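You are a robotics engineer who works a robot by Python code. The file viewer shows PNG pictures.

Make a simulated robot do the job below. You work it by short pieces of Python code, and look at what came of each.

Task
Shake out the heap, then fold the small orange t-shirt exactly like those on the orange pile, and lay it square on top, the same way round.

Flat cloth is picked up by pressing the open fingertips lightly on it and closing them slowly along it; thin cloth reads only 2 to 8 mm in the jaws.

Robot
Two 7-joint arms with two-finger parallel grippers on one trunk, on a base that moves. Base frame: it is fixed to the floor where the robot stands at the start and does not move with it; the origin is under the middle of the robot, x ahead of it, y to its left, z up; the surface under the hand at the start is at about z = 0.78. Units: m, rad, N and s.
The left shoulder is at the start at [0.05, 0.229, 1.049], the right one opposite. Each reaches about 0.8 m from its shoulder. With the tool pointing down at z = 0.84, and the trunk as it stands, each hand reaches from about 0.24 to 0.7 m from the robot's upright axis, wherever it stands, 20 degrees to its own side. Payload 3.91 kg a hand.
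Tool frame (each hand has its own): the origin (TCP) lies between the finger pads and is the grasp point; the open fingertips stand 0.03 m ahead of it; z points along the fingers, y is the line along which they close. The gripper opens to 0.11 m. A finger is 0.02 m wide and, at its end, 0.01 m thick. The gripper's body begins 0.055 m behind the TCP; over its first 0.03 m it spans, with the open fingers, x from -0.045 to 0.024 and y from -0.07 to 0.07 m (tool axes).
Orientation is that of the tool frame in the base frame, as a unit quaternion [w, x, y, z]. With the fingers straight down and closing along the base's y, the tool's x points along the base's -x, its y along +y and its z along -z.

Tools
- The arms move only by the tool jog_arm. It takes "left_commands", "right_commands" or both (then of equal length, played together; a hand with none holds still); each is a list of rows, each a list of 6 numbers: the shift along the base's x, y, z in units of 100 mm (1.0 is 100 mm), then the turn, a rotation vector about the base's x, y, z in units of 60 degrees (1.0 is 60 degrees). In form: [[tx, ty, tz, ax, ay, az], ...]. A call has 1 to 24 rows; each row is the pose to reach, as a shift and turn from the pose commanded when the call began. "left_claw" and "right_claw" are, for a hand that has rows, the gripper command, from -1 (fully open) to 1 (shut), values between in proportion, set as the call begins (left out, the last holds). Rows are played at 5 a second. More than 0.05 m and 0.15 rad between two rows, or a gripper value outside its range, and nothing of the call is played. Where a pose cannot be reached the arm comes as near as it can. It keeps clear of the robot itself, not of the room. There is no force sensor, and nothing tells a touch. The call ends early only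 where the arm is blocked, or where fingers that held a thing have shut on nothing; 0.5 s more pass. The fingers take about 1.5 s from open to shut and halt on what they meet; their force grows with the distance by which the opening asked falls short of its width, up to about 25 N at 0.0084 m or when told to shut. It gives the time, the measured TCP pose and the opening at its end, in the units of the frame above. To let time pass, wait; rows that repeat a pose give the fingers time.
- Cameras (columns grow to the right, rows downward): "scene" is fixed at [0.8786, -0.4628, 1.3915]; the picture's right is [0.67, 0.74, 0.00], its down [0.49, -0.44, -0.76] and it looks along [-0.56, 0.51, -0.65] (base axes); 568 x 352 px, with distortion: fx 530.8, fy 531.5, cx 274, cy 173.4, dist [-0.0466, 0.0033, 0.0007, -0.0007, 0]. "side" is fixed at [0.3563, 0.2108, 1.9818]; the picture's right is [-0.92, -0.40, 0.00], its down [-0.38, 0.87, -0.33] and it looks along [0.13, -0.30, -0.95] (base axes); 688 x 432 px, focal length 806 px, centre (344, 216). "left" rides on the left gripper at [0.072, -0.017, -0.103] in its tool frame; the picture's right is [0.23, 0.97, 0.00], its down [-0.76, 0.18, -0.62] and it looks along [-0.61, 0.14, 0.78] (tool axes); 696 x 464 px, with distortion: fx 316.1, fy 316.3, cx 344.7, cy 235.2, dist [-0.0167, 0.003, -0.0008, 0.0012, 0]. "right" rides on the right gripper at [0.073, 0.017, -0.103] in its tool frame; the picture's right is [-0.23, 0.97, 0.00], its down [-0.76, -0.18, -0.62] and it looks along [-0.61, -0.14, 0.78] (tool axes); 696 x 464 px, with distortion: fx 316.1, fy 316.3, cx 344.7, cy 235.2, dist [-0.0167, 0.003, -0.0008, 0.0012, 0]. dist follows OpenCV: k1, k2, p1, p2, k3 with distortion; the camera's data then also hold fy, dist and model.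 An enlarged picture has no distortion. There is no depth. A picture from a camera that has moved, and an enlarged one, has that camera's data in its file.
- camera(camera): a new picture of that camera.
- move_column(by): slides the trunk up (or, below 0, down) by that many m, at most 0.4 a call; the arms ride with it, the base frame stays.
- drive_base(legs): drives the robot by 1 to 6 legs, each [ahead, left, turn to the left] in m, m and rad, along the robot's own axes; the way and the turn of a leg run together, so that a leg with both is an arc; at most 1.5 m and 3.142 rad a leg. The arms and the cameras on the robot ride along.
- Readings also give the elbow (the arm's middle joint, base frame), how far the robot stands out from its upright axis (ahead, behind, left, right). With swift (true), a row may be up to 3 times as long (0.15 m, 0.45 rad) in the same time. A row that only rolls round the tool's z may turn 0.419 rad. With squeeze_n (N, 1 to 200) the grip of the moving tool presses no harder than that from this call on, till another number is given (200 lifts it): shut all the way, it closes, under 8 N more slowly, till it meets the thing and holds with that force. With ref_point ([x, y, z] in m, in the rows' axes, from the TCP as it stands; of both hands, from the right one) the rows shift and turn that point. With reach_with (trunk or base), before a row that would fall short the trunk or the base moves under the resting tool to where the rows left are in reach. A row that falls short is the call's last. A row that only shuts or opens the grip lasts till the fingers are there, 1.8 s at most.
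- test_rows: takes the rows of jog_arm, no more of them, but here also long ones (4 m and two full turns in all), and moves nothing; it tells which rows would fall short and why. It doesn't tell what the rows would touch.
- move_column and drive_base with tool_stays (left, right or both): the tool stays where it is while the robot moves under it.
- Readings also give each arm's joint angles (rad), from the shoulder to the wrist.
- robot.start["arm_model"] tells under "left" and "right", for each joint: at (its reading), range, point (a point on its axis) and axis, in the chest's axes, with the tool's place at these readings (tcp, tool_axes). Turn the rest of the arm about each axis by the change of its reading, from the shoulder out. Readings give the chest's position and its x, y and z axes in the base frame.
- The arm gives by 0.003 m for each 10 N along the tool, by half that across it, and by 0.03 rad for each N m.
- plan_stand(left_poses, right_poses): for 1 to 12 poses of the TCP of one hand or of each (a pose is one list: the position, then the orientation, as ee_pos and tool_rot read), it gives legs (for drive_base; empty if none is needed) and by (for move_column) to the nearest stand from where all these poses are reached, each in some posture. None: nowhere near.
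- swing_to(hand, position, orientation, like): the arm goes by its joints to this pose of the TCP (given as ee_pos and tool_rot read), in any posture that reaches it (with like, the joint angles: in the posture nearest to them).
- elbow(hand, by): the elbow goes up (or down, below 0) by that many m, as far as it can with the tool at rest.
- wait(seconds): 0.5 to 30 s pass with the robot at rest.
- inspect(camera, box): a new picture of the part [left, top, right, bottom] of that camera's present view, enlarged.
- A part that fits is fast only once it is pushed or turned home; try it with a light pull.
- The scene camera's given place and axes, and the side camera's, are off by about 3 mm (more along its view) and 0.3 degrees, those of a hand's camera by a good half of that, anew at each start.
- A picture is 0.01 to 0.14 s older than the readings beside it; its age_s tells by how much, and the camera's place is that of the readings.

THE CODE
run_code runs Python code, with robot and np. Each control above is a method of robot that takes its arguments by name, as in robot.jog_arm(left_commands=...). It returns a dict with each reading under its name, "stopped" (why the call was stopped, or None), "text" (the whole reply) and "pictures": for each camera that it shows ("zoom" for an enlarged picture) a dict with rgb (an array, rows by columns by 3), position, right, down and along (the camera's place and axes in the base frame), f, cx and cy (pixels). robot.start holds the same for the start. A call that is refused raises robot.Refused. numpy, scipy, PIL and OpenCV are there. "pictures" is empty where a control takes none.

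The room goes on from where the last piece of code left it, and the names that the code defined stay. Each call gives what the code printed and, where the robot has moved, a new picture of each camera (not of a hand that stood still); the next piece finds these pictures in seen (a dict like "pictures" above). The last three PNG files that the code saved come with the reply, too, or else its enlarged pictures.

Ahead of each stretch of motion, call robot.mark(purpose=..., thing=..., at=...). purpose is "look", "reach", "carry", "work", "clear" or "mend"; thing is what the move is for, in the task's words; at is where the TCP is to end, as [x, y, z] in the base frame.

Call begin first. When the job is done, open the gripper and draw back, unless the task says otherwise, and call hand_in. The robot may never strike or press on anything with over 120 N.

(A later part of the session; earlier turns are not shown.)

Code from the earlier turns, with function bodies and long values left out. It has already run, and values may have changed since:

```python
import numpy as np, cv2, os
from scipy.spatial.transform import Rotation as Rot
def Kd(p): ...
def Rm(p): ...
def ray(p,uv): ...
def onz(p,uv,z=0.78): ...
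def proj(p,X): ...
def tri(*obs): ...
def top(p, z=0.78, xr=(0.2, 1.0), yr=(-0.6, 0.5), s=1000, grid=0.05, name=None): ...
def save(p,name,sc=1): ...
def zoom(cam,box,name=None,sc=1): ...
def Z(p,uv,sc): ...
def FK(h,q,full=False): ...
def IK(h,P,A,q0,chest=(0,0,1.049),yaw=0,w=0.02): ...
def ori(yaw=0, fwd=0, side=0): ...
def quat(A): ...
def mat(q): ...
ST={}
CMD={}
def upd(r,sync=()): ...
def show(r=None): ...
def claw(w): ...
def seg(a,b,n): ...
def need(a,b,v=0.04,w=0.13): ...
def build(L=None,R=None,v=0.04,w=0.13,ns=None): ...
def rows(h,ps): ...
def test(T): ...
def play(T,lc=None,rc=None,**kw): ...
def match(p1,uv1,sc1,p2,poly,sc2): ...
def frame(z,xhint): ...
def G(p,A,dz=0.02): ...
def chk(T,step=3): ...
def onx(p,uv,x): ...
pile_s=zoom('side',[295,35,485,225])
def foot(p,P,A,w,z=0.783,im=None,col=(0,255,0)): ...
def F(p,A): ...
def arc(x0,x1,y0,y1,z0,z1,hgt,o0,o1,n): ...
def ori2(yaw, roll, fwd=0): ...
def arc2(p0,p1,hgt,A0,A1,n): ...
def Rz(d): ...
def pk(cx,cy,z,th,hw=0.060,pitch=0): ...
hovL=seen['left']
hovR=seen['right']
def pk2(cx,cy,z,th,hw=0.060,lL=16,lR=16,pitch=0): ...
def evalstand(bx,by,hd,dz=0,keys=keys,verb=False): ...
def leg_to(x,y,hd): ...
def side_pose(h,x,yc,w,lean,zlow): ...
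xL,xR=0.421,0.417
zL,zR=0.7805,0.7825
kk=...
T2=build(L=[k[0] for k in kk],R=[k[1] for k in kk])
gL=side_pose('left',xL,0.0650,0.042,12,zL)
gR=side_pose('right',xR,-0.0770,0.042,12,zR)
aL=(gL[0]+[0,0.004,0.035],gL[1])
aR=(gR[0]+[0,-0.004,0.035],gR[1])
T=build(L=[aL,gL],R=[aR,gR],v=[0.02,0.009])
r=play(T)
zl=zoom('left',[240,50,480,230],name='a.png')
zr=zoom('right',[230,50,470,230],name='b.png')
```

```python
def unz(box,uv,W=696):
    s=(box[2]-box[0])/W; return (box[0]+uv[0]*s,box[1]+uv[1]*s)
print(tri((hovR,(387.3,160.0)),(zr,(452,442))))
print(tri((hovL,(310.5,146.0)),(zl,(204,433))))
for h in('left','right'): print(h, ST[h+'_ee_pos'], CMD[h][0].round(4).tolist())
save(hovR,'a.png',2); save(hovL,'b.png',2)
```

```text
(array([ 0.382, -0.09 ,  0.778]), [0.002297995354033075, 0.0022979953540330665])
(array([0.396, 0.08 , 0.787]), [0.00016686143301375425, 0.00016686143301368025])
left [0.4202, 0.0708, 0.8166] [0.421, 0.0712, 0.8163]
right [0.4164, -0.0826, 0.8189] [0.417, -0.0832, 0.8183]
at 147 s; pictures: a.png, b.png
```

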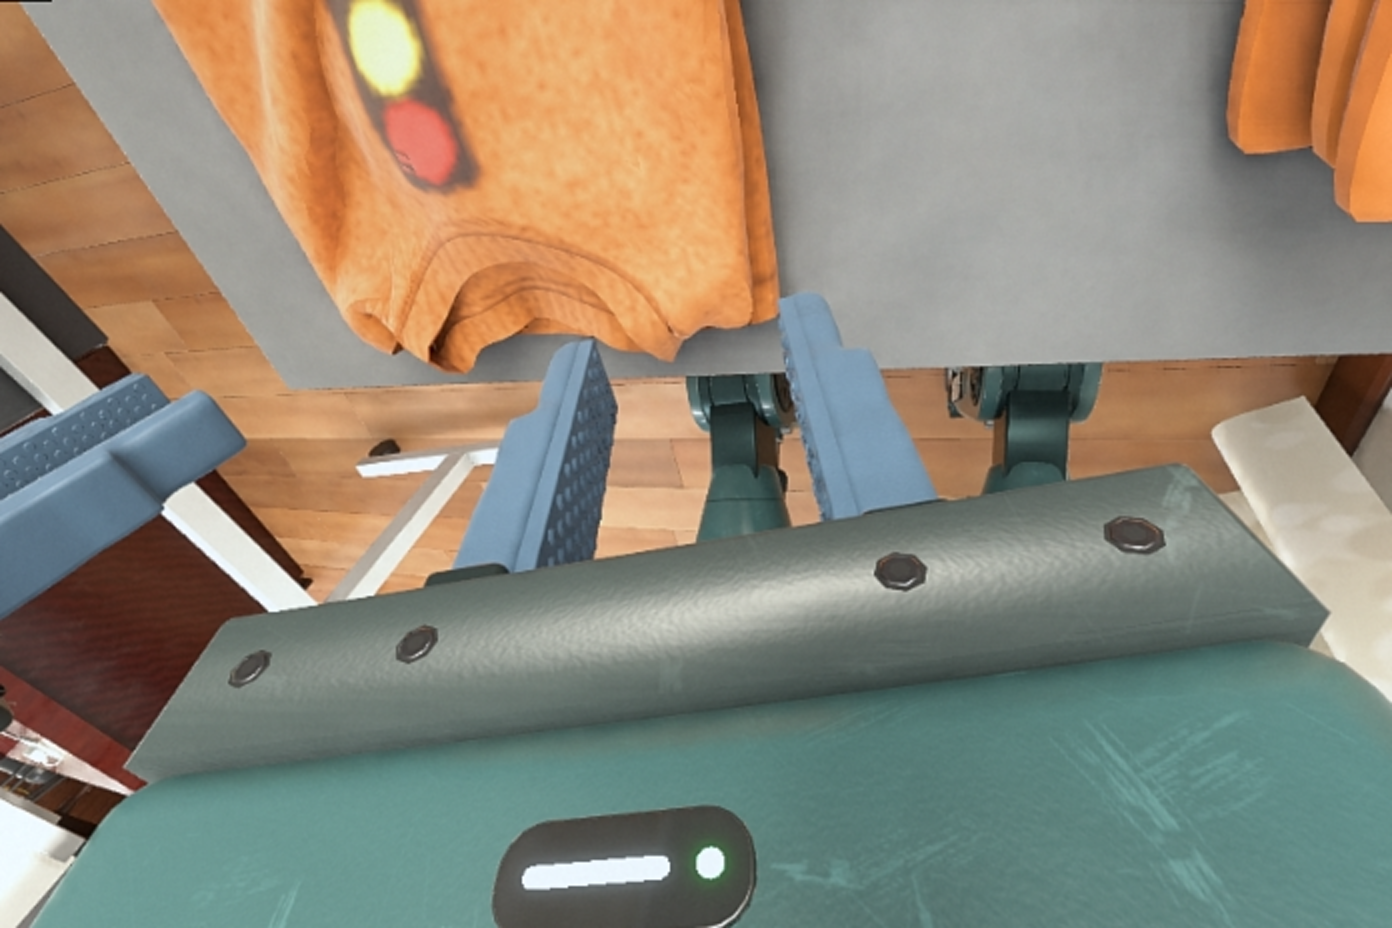

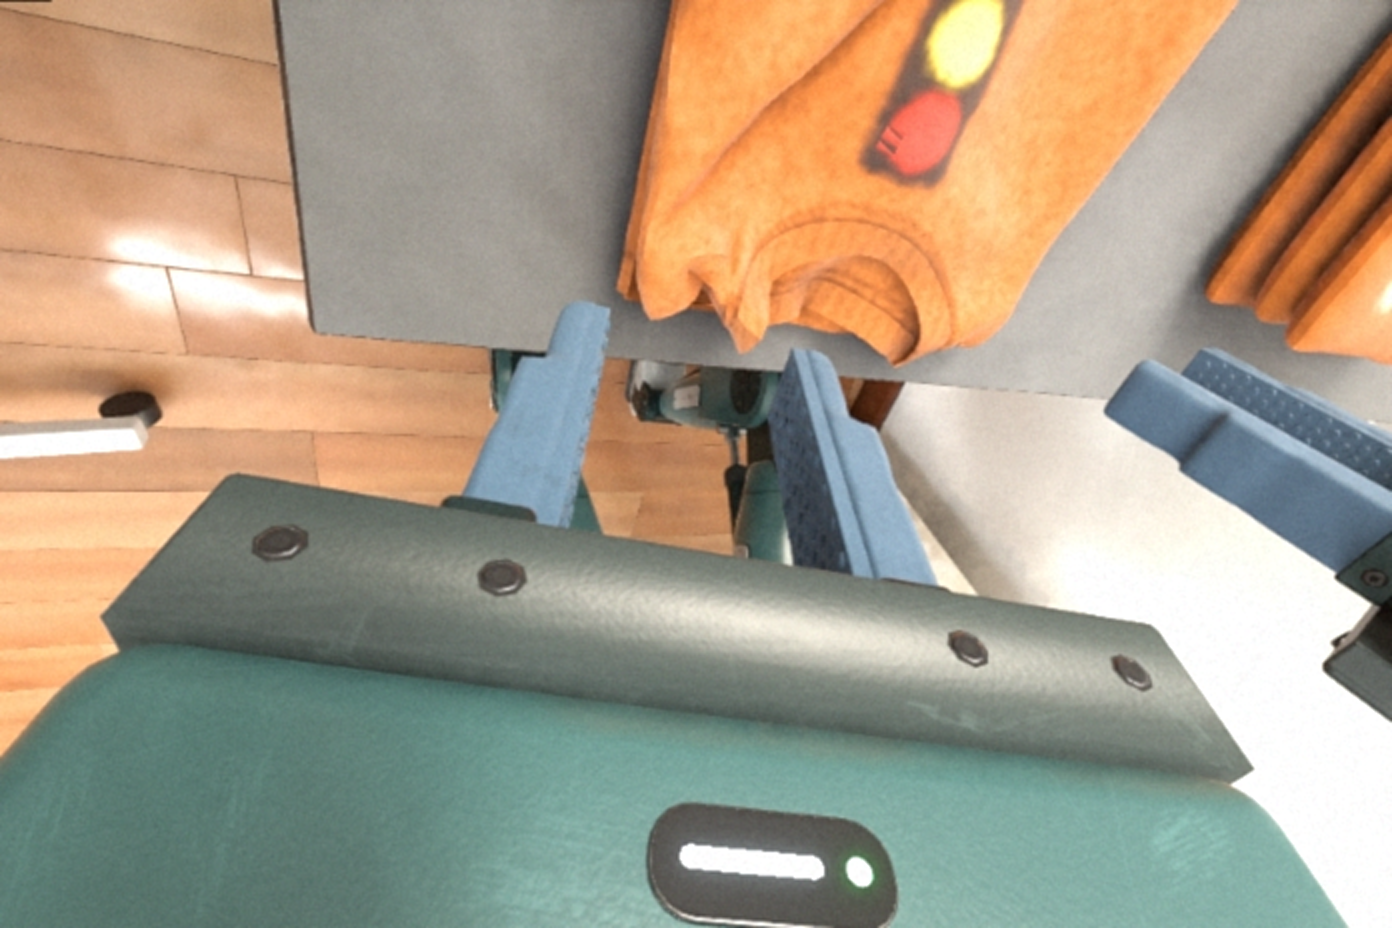

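```python
robot.mark(purpose='reach',thing='folded small orange t-shirt',at=[0.421,0.064,0.812])
zL,zR=0.7785,0.7795
T=build(L=[side_pose('left',xL,0.0610,0.028,13,zL)],R=[side_pose('right',xR,-0.0735,0.028,13,zR)],ns=[2])
r=play(T,lc=claw(0.028),rc=claw(0.028))
for h in('left','right'): print(h, (np.array(ST[h+'_ee_pos'])-CMD[h][0]).round(4).tolist())
zl=zoom('left',[240,70,480,250],name='a.png'); zr=zoom('right',[230,70,470,250],name='b.png')
```

```text
t 147.7 stopped None base [0.0731, -0.191, -0.133] chest [0.0736, -0.192, 1.0502] out [0.43, 0.3, 0.6, 0.3]
  left [0.42  0.068 0.814] z [-0.    -0.223 -0.975] y [-0.004 -0.975  0.223] open 0.0283 q [ 1.669  1.553 -1.871  2.311  1.583 -1.246 -2.276] elb [0.222 0.331 1.047]
  right [ 0.416 -0.081  0.817] z [ 0.     0.219 -0.976] y [-0.002 -0.976 -0.219] open 0.0286 q [ 1.667 -0.113 -1.805  1.632 -1.492  1.101  1.59 ] elb [ 0.401 -0.413  1.075]
left [-0.0008, 0.0002, 0.0012]
right [-0.0006, -0.0006, 0.0031]
at 148 s; pictures: scene, right, left, side, a.png, b.png
```

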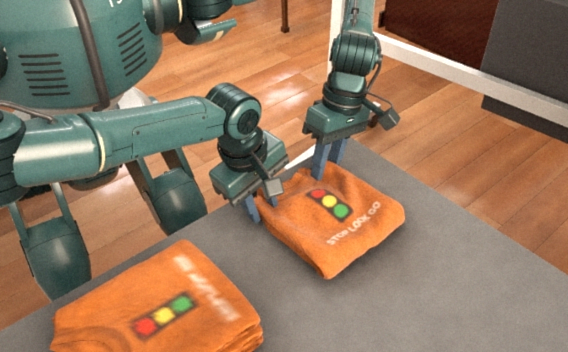

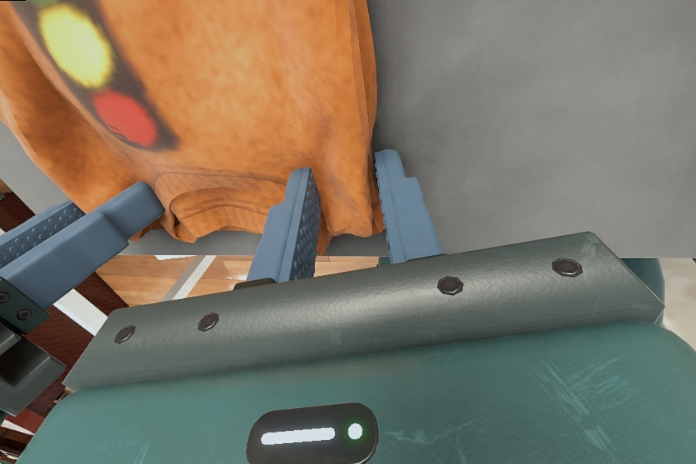

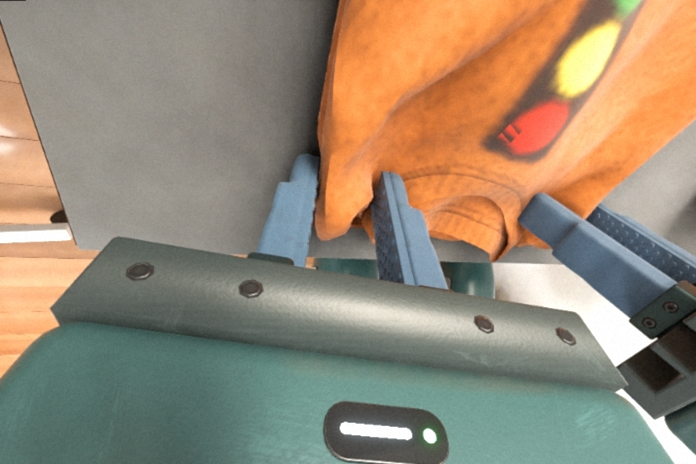

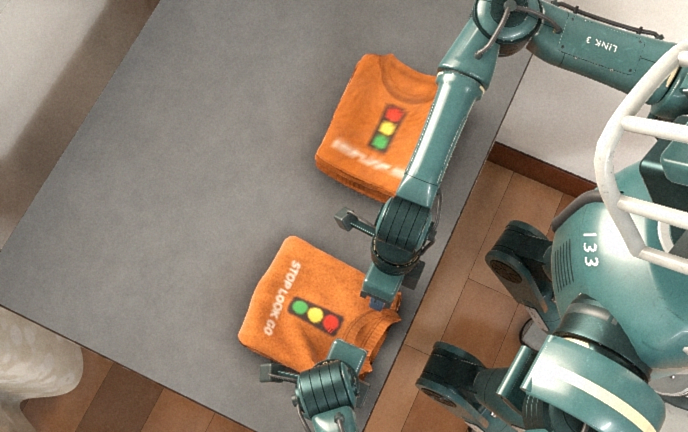

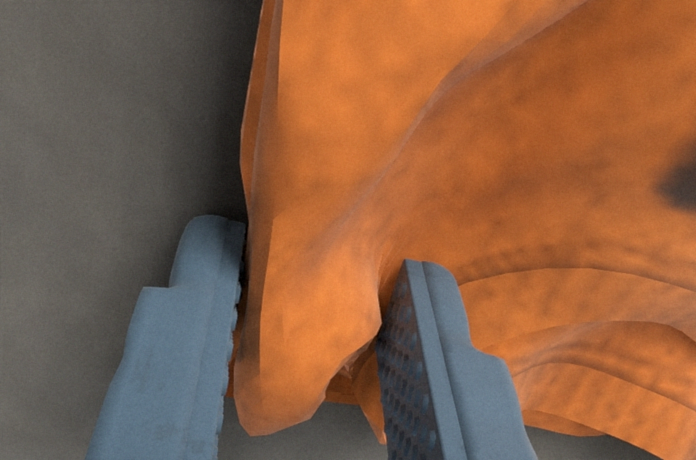

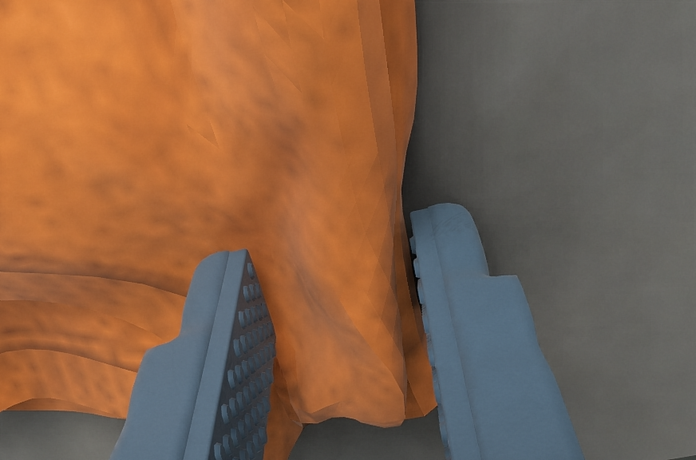

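```python
zL,zR=0.7780,0.7805
T=build(L=[side_pose('left',xL,0.0575,0.016,15,zL)],R=[side_pose('right',xR,-0.0700,0.016,15,zR)],ns=[2])
r=play(T,lc=claw(0.016),rc=claw(0.016))
for h in('left','right'): print(h, (np.array(ST[h+'_ee_pos'])-CMD[h][0]).round(4).tolist())
T=build(L=[side_pose('left',xL,0.0560,0.008,16,zL+0.0005)],R=[side_pose('right',xR,-0.0685,0.008,16,zR+0.0005)],ns=[3])
r=play(T,lc=1,rc=1,squeeze_n=200)
for h in('left','right'): print(h, (np.array(ST[h+'_ee_pos'])-CMD[h][0]).round(4).tolist())
zl=zoom('left',[240,70,480,250],name='a.png'); zr=zoom('right',[230,70,470,250],name='b.png')
zs=zoom('scene',[200,100,440,290],name='c.png')
```

```text
t 148.7 stopped None base [0.0731, -0.1909, -0.133] chest [0.0736, -0.1919, 1.0501] out [0.43, 0.3, 0.6, 0.3]
  left [0.42  0.065 0.814] z [ 0.001 -0.256 -0.967] y [-0.006 -0.967  0.256] open 0.017 q [ 1.662  1.564 -1.871  2.307  1.6   -1.218 -2.299] elb [0.219 0.332 1.046]
  right [ 0.416 -0.078  0.817] z [ 0.002  0.262 -0.965] y [-0.002 -0.965 -0.262] open 0.0163 q [ 1.655 -0.096 -1.801  1.648 -1.51   1.063  1.592] elb [ 0.402 -0.419  1.071]
left [-0.0011, 0.0001, 0.0019]
right [-0.0005, 0.0001, 0.0027]
t 149.7 stopped None base [0.0731, -0.1909, -0.133] chest [0.0734, -0.1921, 1.0501] out [0.43, 0.3, 0.6, 0.3]
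  left [0.42  0.063 0.815] z [ 0.008 -0.275 -0.961] y [-0.003 -0.961  0.275] open 0.007 q [ 1.658  1.573 -1.869  2.307  1.611 -1.197 -2.307] elb [0.216 0.333 1.046]
  right [ 0.417 -0.076  0.818] z [ 0.004  0.283 -0.959] y [-0.001 -0.959 -0.283] open 0.0074 q [ 1.649 -0.089 -1.798  1.655 -1.52   1.045  1.593] elb [ 0.402 -0.421  1.07 ]
left [-0.0008, -0.0009, 0.0034]
right [-0.0002, 0.0008, 0.0039]
at 150 s; pictures: scene, right, left, side, a.png, b.png, c.png
```

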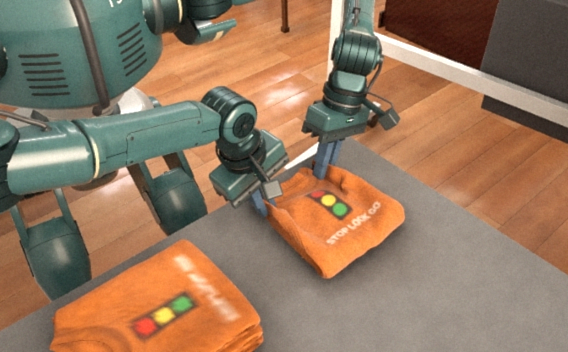

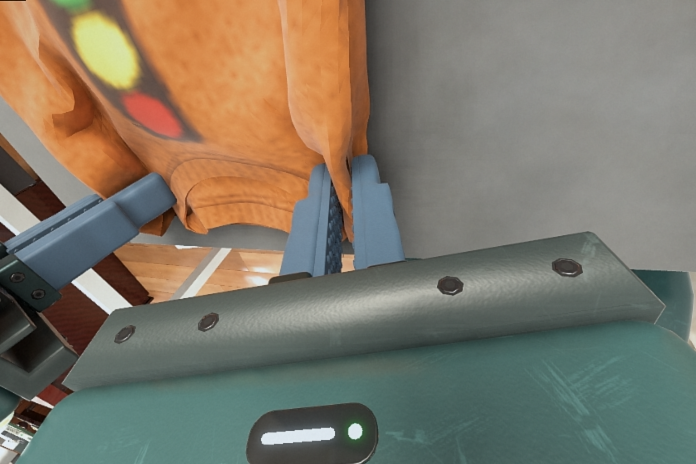

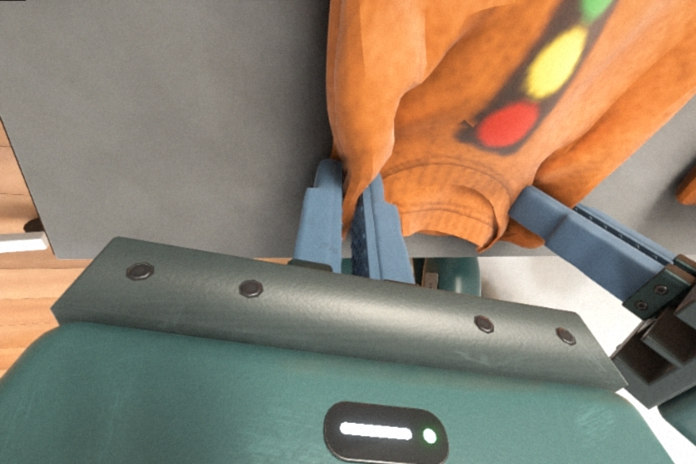

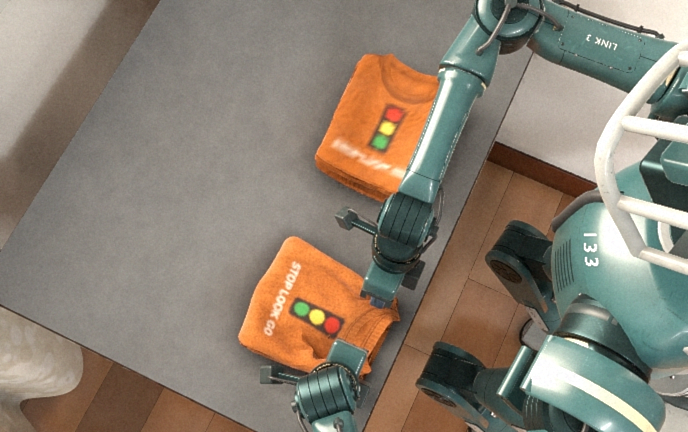

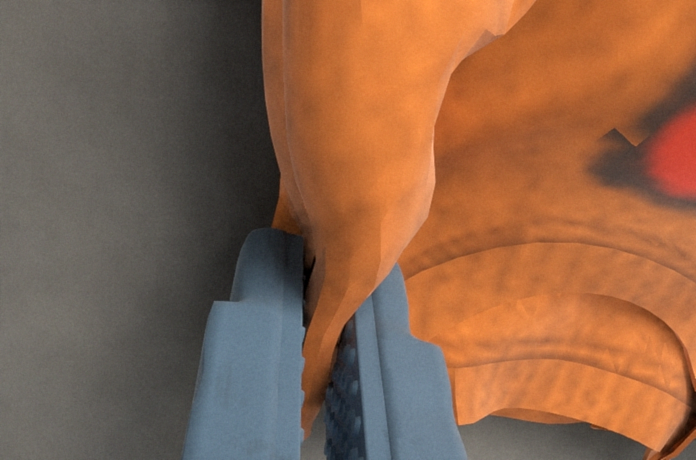

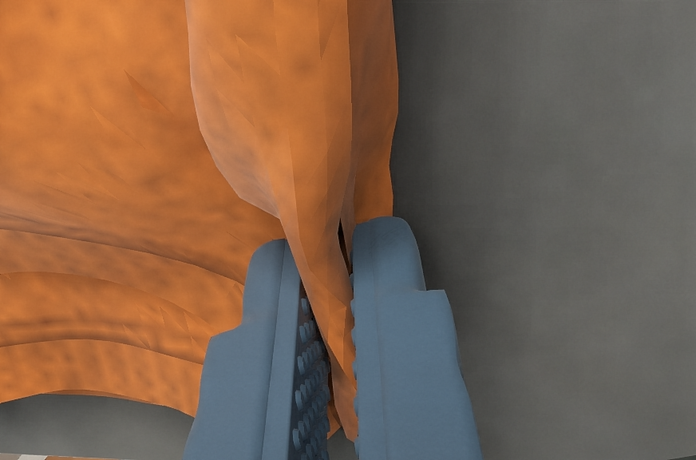

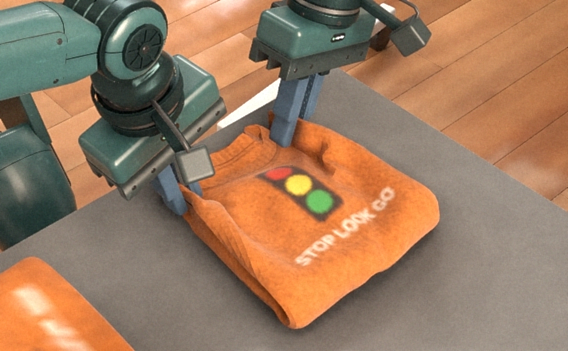

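```python
robot.mark(purpose='carry',thing='folded small orange t-shirt',at=[0.449,-0.39,0.875])
gpL,gpR=CMD['left'],CMD['right']
T=build(L=[(gpL[0]+[0.002,0,0.02],None),(gpL[0]+[0.010,0,0.055],None)],R=[(gpR[0]+[0.002,0,0.02],None),(gpR[0]+[0.010,0,0.054],None)],v=[0.01,0.015])
r=play(T)
zl=zoom('left',[240,70,560,310],name='a.png'); zr=zoom('right',[130,70,470,310],name='b.png')
zs=zoom('scene',[200,100,440,290],name='c.png')
```

```text
t 151.4 stopped None base [0.0731, -0.1909, -0.133] chest [0.074, -0.1917, 1.05] out [0.44, 0.3, 0.6, 0.3]
  left [0.43  0.064 0.867] z [ 0.001 -0.275 -0.961] y [-0.004 -0.961  0.275] open 0.0065 q [ 1.74   1.562 -1.742  2.29   1.754 -1.356 -2.299] elb [0.22  0.332 1.05 ]
  right [ 0.426 -0.077  0.868] z [-0.002  0.273 -0.962] y [-0.    -0.962 -0.273] open 0.0067 q [ 1.721 -0.075 -1.705  1.63  -1.419  1.14   1.543] elb [ 0.399 -0.425  1.093]
at 152 s; pictures: scene, right, left, side, a.png, b.png, c.png
```

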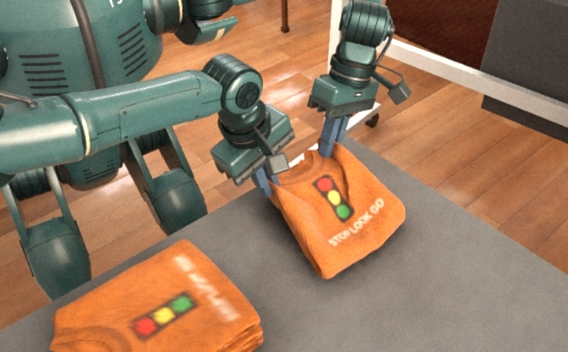

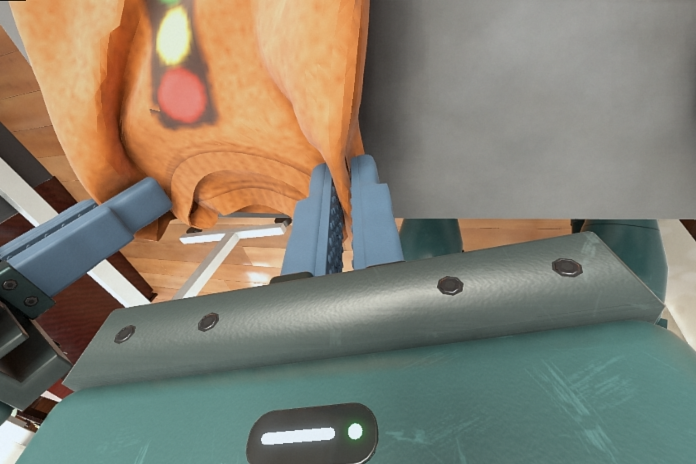

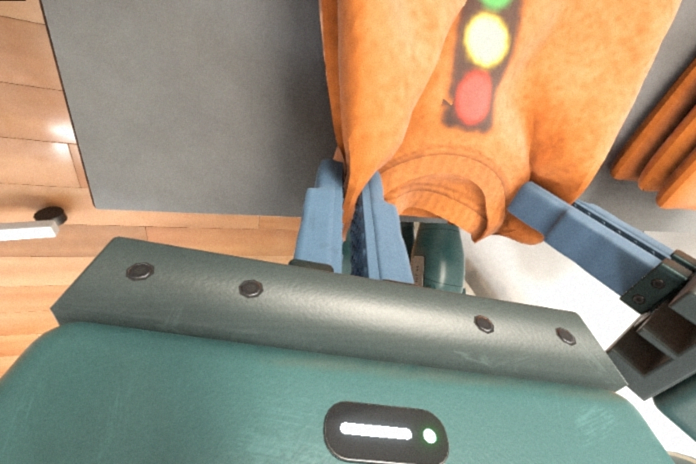

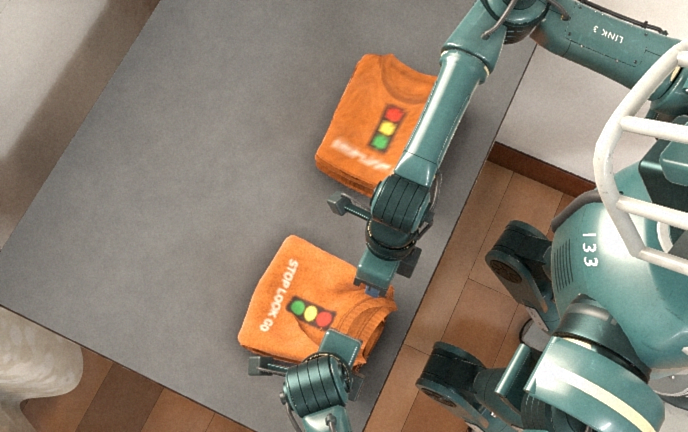

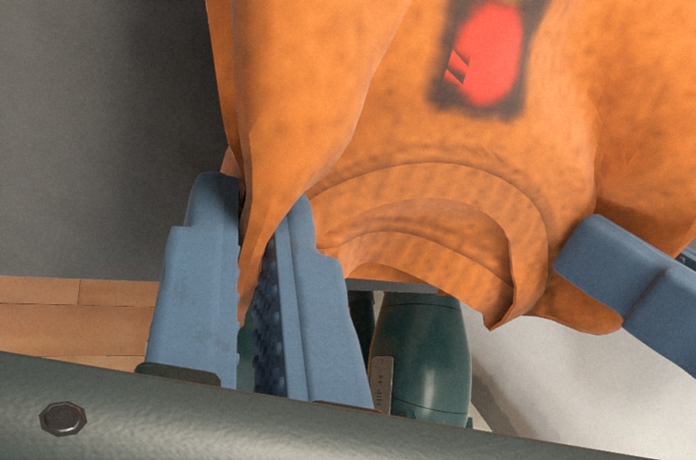

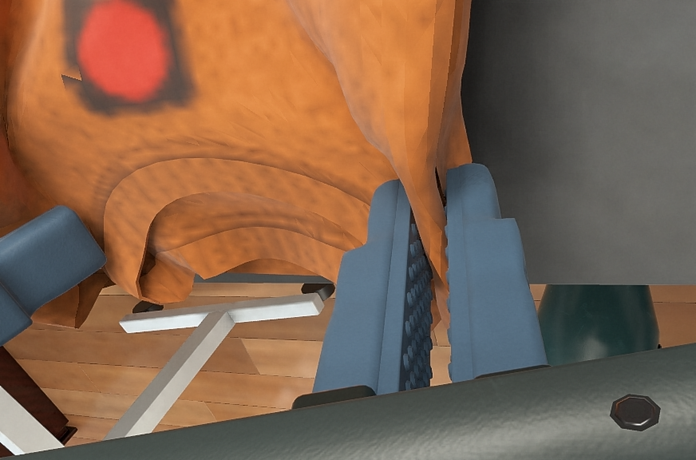

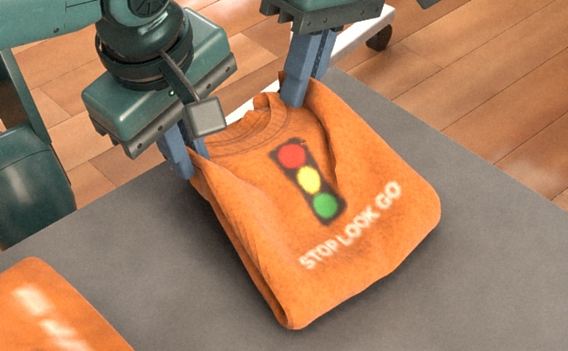

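```python
from scipy.interpolate import PchipInterpolator
def pk3(cx,cy,z,th,roll=0,hw=0.06225,sk=0.002,dzr=0.0015):
    R=Rz(th); c=np.array([cx,cy,z])
    return (F(c+R@np.array([sk,hw,0]),R@ori(-180,0,-(16+roll))),F(c+R@np.array([-sk,-hw,dzr]),R@ori(-180,0,16-roll)))
def path3(K,n):
    K=np.array(K,float); d=np.r_[0,np.cumsum(np.sqrt((np.diff(K[:,:3],axis=0)**2).sum(1)+(np.radians(np.diff(K[:,3]))*0.2)**2))]
    f=PchipInterpolator(d,K); u=np.arange(1,n+1)/n; u=0.5*u+0.5*(3*u**2-2*u**3)
    P=[pk3(*f(s*d[-1])) for s in u]
    return {'left':[p[0] for p in P],'right':[p[1] for p in P]}
for h in CMD: print(CMD[h][0]+0.03*CMD[h][1][:,2])
K=[(0.429,-0.006,0.836,0,0),(0.455,-0.008,0.895,0,0),(0.485,-0.015,0.955,1,0),(0.49,-0.03,0.99,12,1),(0.485,-0.075,1.005,40,3),(0.495,-0.12,1.01,70,6),(0.506,-0.165,1.01,90,6)]
T=path3(K,24); test(T)
for h in T:
    print(h,max(np.linalg.norm(a[0]-b[0]) for a,b in zip([CMD[h]]+T[h][:-1],T[h])),max(Rot.from_matrix(a[1]@b[1].T).magnitude() for a,b in zip([CMD[h]]+T[h][:-1],T[h])))
chk(T,4)
```

```text
[0.431 0.056 0.837]
[ 0.427 -0.069  0.839]
24 rows: every row is in reach
left 0.022683943657796118 0.12044739226618259
right 0.02297895863685367 0.12044739226618259
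l 0 [0.435 0.064 0.876] [ 1.755  1.538 -1.727  2.265  1.777 -1.378 -2.298] 0.0 0.0 elb [0.154 0.347 1.052]
l 4 [0.464 0.062 0.937] [ 1.861  1.433 -1.633  2.136  1.91  -1.528 -2.282] 0.0 0.0 elb [0.184 0.342 1.067]
l 8 [0.481 0.046 1.012] [ 1.989  1.307 -1.549  2.022  2.012 -1.649 -2.073] 0.0 0.0 elb [0.215 0.331 1.091]
l 12 [ 0.447 -0.005  1.032] [ 2.092  1.249 -1.521  2.224  1.983 -1.573 -1.369] 0.0 0.0 elb [0.225 0.325 1.109]
l 16 [ 0.428 -0.065  1.037] [ 2.186  1.024 -1.543  2.335  1.883 -1.523 -0.611] 0.0 0.0 elb [0.269 0.292 1.153]
l 20 [ 0.428 -0.127  1.038] [ 2.242  0.699 -1.606  2.253  1.837 -1.536 -0.057] 0.0 0.0 elb [0.32  0.222 1.205]
l 23 [ 0.433 -0.163  1.038] [ 2.257  0.523 -1.64   2.146  1.84  -1.549  0.156] 0.0 0.0 elb [0.34  0.175 1.225]
r 0 [ 0.431 -0.077  0.877] [ 1.732 -0.066 -1.69   1.619 -1.403  1.156  1.529] 0.0 0.0 elb [ 0.428 -0.38   1.097]
r 4 [ 0.46  -0.079  0.939] [ 1.805 -0.065 -1.589  1.492 -1.292  1.281  1.412] 0.0 0.0 elb [ 0.424 -0.381  1.121]
r 8 [ 0.497 -0.095  1.014] [ 1.878 -0.089 -1.476  1.243 -1.178  1.49   1.099] 0.0 0.0 elb [ 0.416 -0.373  1.145]
r 12 [ 0.523 -0.124  1.034] [ 1.872 -0.13  -1.427  1.018 -1.153  1.701  0.507] 0.0 0.0 elb [ 0.414 -0.361  1.143]
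r 16 [ 0.548 -0.139  1.04 ] [ 1.89  -0.239 -1.435  0.75  -1.206  1.857 -0.096] 0.0 0.0 elb [ 0.405 -0.328  1.146]
r 20 [ 0.566 -0.155  1.041] [ 1.9   -0.317 -1.458  0.547 -1.259  1.939 -0.584] 0.0 0.0 elb [ 0.396 -0.305  1.145]
r 23 [ 0.573 -0.167  1.041] [ 1.902 -0.331 -1.473  0.486 -1.284  1.969 -0.808] 0.0 0.0 elb [ 0.394 -0.301  1.145]
at 152 s; pictures: scene, side
```

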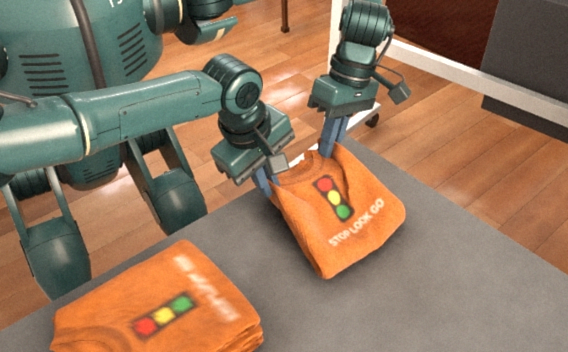

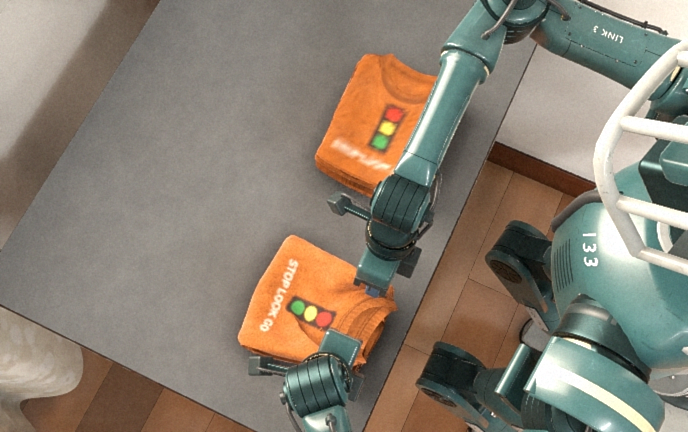

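```python
K=[(0.429,-0.006,0.836,0,0),(0.455,-0.008,0.895,0,0),(0.485,-0.015,0.955,1,0),(0.49,-0.03,0.99,12,1),(0.483,-0.078,1.003,40,4),(0.492,-0.125,1.008,70,7),(0.506,-0.175,1.008,90,8)]
T=path3(K,24)
rt=robot.test_rows(**{h+'_commands':rows(h,T[h]) for h in T}); print(rt['text'][:300])
if 'every row is in reach' in rt['text']:
    robot.mark(purpose='carry',thing='folded small orange t-shirt',at=T['left'][-1][0].round(3).tolist())
    r=play(T)
    zs=zoom('scene',[60,100,400,352],name='a.png')
    zd=zoom('side',[270,50,560,330],name='b.png')
```

```text
every row is in reach
t 156.8 stopped None base [0.0731, -0.1909, -0.133] chest [0.074, -0.1917, 1.0492] out [0.57, 0.3, 0.41, 0.3]
  left [ 0.431 -0.173  1.035] z [ 0.404 -0.    -0.915] y [ 0.915 -0.001  0.404] open 0.0062 q [ 2.302  0.485 -1.682  2.152  1.831 -1.506  0.188] elb [0.383 0.125 1.237]
  right [ 0.571 -0.177  1.04 ] z [-0.144  0.    -0.99 ] y [ 0.99  -0.003 -0.144] open 0.0065 q [ 1.897 -0.255 -1.466  0.632 -1.285  1.936 -0.745] elb [ 0.381 -0.368  1.146]
at 157 s; pictures: scene, right, left, side, a.png, b.png
```

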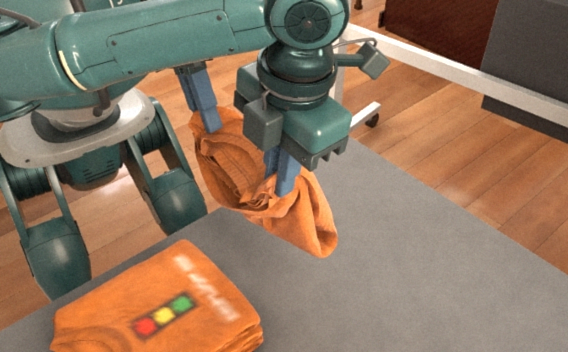

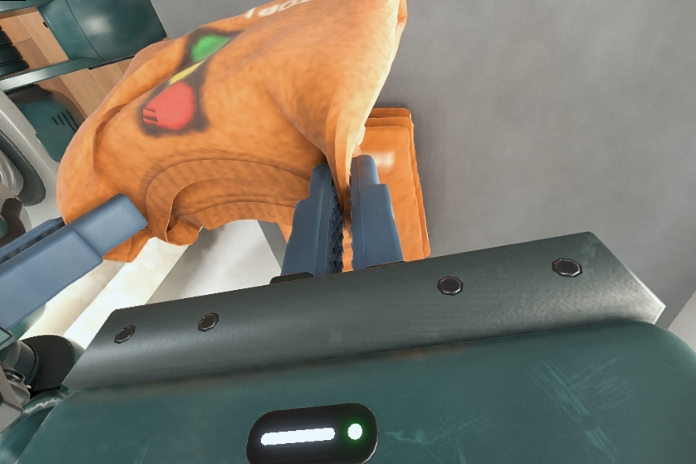

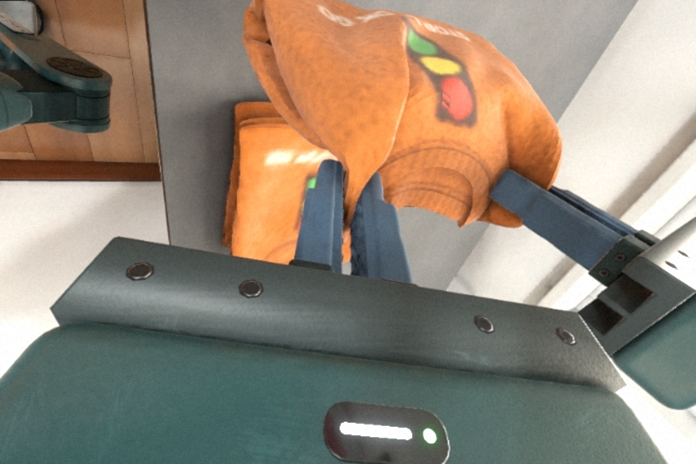

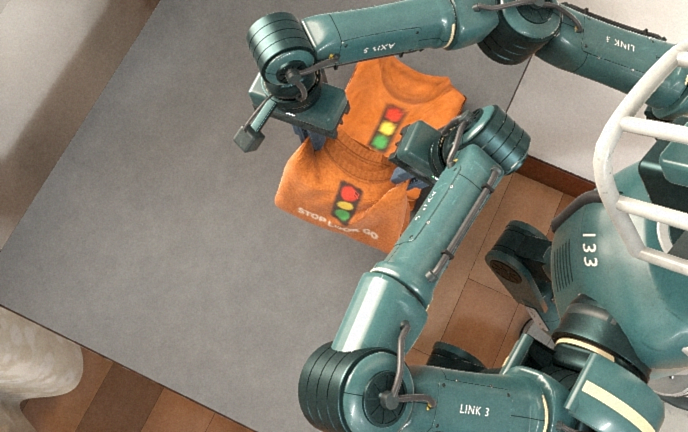

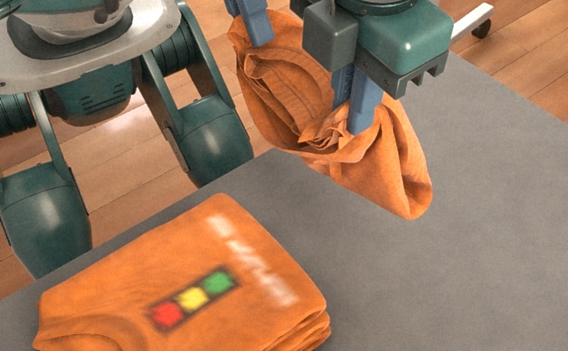

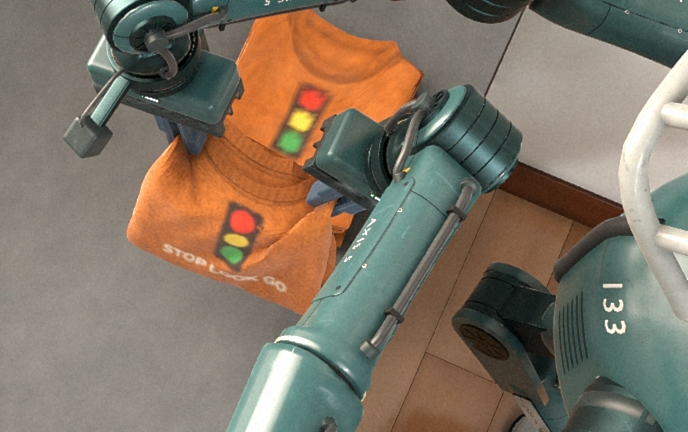

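```python
hs=dict(seen)
zs=zoom('scene',[170,80,360,270],name='a.png',sc=2)
zl=zoom('left',[220,0,420,200],name='b.png')
zr=zoom('right',[260,0,460,200],name='c.png')
print(tri((hs['scene'],(325,256)),(hs['side'],(276,203))))
```

```text
(array([ 0.603, -0.121,  0.878]), [0.006244954589466756, 0.006244954589466786])
at 158 s; pictures: a.png, b.png, c.png
```

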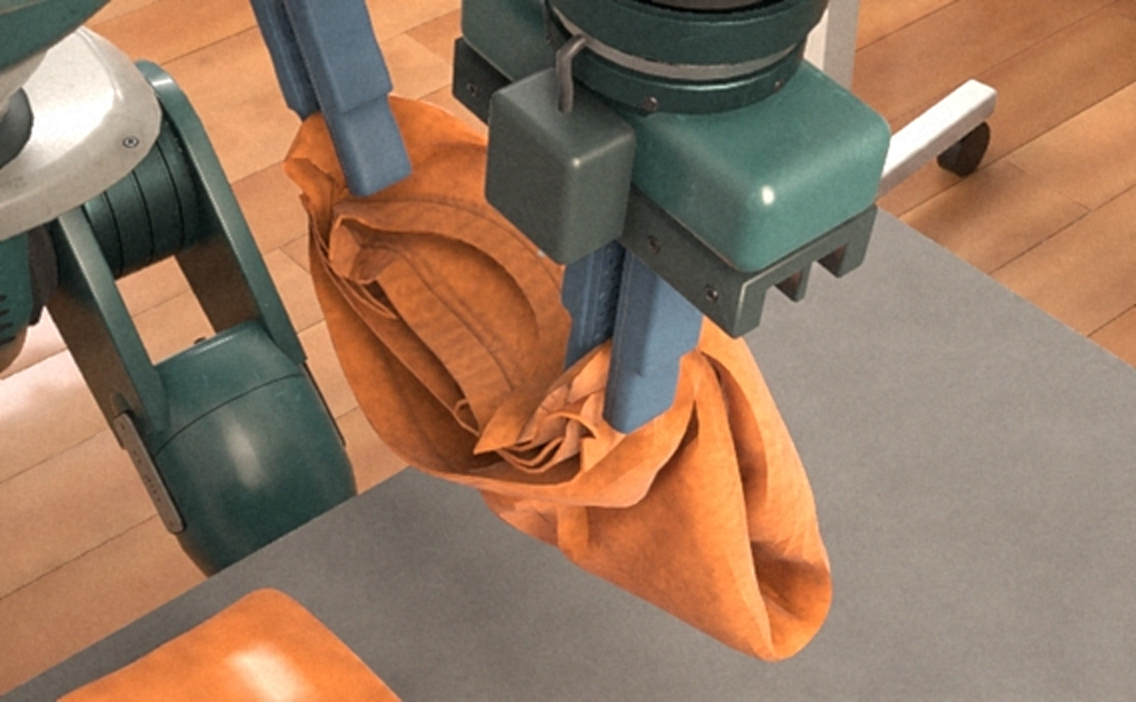

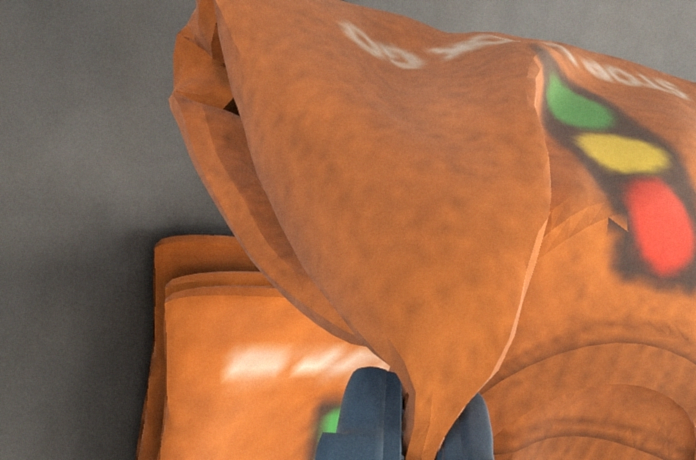

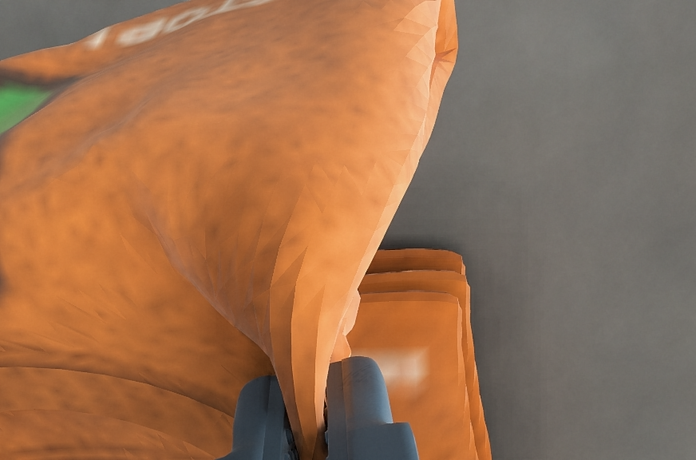

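```python
print('green',tri((zd,(232,255)),(hs['left'],(422,45)),(hs['right'],(208,46))))
print('yellow',tri((zd,(237,240)),(hs['left'],(441,65))))
print('red',tri((zd,(243,221)),(hs['left'],(456,99)),(hs['right'],(170,108))))
print('far corner',tri((zd,(128,238)),(zr,(457,52)),(zs,(404,315))))
print('near corner',[onz(zl,(171,98),z).round(3) for z in (0.86,0.87,0.88)])
for z in(0.825,0.833):
    print(z,'pile near corner (L cam)',onz(zl,(166,290),z).round(4),onz(zl,(163,440),z).round(4),'far corner (R cam)',onz(zr,(459,298),z).round(4),onz(zr,(470,440),z).round(4))
print('bottom',onz(zl,(156,239),0.79).round(4),onz(zr,(462,252),0.79).round(4))
a=top(pile_s,0.83,(0.38,0.64),(-0.47,-0.17),s=2500,grid=0.02,name='a.png')
b=top(hs['left'],0.83,(0.38,0.64),(-0.47,-0.17),s=2500,grid=0.02,name='b.png')
c=top(hs['right'],0.83,(0.38,0.64),(-0.47,-0.17),s=2500,grid=0.02,name='c.png')
```

```text
green (array([ 0.5  , -0.114,  0.958]), [0.0013930830731567886, 0.0035548455114748486, 0.002699820493737042])
yellow (array([ 0.5  , -0.122,  0.978]), [0.0007122495503006694, 0.0007122495503007429])
red (array([ 0.496, -0.13 ,  1.004]), [0.002252544066251087, 0.002371406639046662, 0.0021793971255570786])
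far corner (array([ 0.604, -0.122,  0.888]), [0.010136367469907637, 0.010086459286401065, 0.0017246787371202315])
near corner [array([ 0.421, -0.149,  0.86 ]), array([ 0.419, -0.147,  0.87 ]), array([ 0.417, -0.145,  0.88 ])]
0.825 pile near corner (L cam) [ 0.426 -0.225  0.825] [ 0.426 -0.297  0.825] far corner (R cam) [ 0.593 -0.228  0.825] [ 0.591 -0.301  0.825]
0.833 pile near corner (L cam) [ 0.425 -0.221  0.833] [ 0.425 -0.292  0.833] far corner (R cam) [ 0.594 -0.225  0.833] [ 0.591 -0.296  0.833]
bottom [ 0.428 -0.216  0.79 ] [ 0.596 -0.221  0.79 ]
at 158 s; pictures: a.png, b.png, c.png
```

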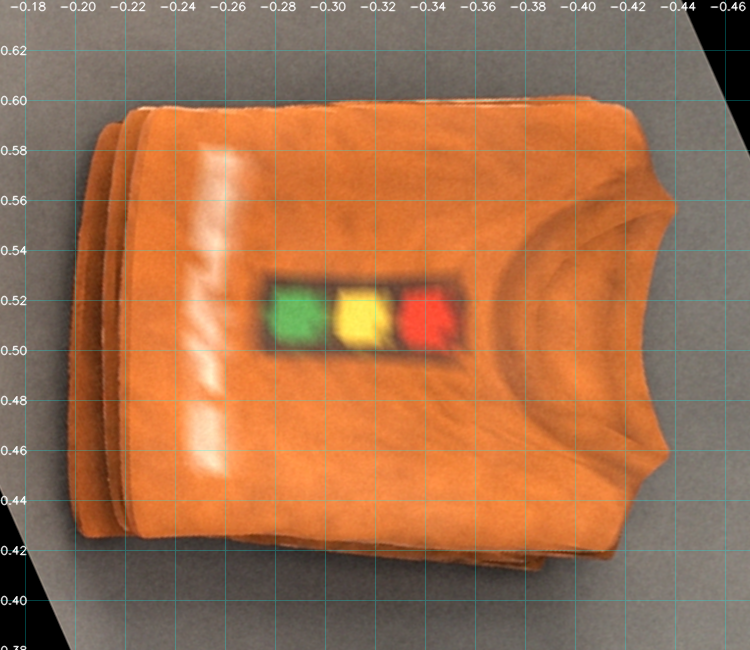

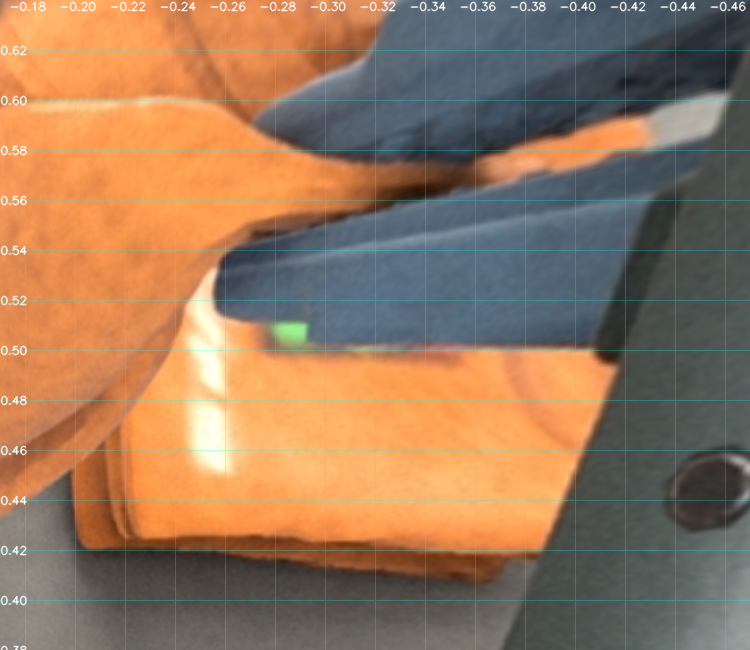

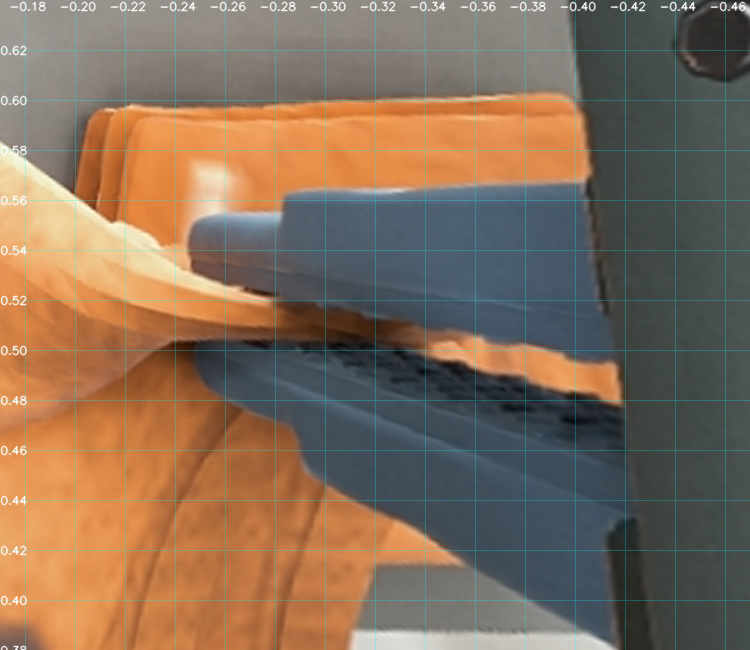

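```python
K=[(0.506,-0.175,1.008,90,8),(0.507,-0.228,1.0,90,7),(0.508,-0.268,0.980,90,5),(0.508,-0.325,0.957,90,3),(0.508,-0.363,0.922,90,1),(0.508,-0.374,0.905,90,0)]
T=path3(K,14)
rt=robot.test_rows(**{h+'_commands':rows(h,T[h]) for h in T}); print(rt['text'][:300]); chk(T,6)
if 'every row is in reach' in rt['text']:
    robot.mark(purpose='carry',thing='folded small orange t-shirt',at=[0.438,-0.386,0.872])
    r=play(T)
    zs=zoom('scene',[20,160,330,352],name='a.png',sc=2)
    zd=zoom('side',[295,35,485,225],name='b.png')
```

```text
every row is in reach
l 0 [ 0.432 -0.183  1.035] [ 2.297  0.445 -1.682  2.122  1.829 -1.501  0.196] 0.0 0.0 elb [0.341 0.153 1.239]
l 6 [ 0.435 -0.282  1.002] [ 2.198  0.118 -1.711  1.846  1.813 -1.444  0.241] 0.0 0.0 elb [0.377 0.054 1.229]
l 12 [ 0.437 -0.367  0.942] [ 2.058 -0.157 -1.774  1.552  1.783 -1.382  0.221] 0.0 0.0 elb [ 0.394 -0.03   1.188]
l 13 [ 0.437 -0.372  0.934] [ 2.039 -0.175 -1.784  1.532  1.778 -1.373  0.219] 0.0 0.0 elb [ 0.395 -0.036  1.182]
r 0 [ 0.573 -0.187  1.039] [ 1.891 -0.202 -1.466  0.697 -1.285  1.93  -0.732] 0.0 0.0 elb [ 0.408 -0.339  1.146]
r 6 [ 0.576 -0.286  1.004] [ 1.806  0.097 -1.487  0.974 -1.284  1.931 -0.759] 0.0 0.0 elb [ 0.426 -0.431  1.123]
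r 12 [ 0.578 -0.371  0.944] [ 1.701  0.297 -1.536  1.077 -1.323  1.905 -0.878] 0.0 0.0 elb [ 0.424 -0.492  1.089]
r 13 [ 0.579 -0.376  0.935] [ 1.686  0.305 -1.543  1.076 -1.328  1.899 -0.891] 0.0 0.0 elb [ 0.424 -0.495  1.085]
t 161.0 stopped None base [0.0731, -0.1909, -0.133] chest [0.0739, -0.1917, 1.0494] out [0.63, 0.3, 0.3, 0.37]
  left [ 0.436 -0.372  0.934] z [ 0.277  0.002 -0.961] y [ 0.961 -0.005  0.277] open 0.0062 q [ 2.044 -0.173 -1.787  1.538  1.78  -1.374  0.22 ] elb [ 0.413 -0.081  1.183]
  right [ 0.578 -0.376  0.935] z [-0.277  0.    -0.961] y [ 0.961 -0.003 -0.277] open 0.0065 q [ 1.754  0.295 -1.677  1.07  -1.222  1.836 -0.911] elb [ 0.377 -0.537  1.103]
at 161 s; pictures: scene, right, left, side, a.png, b.png
```

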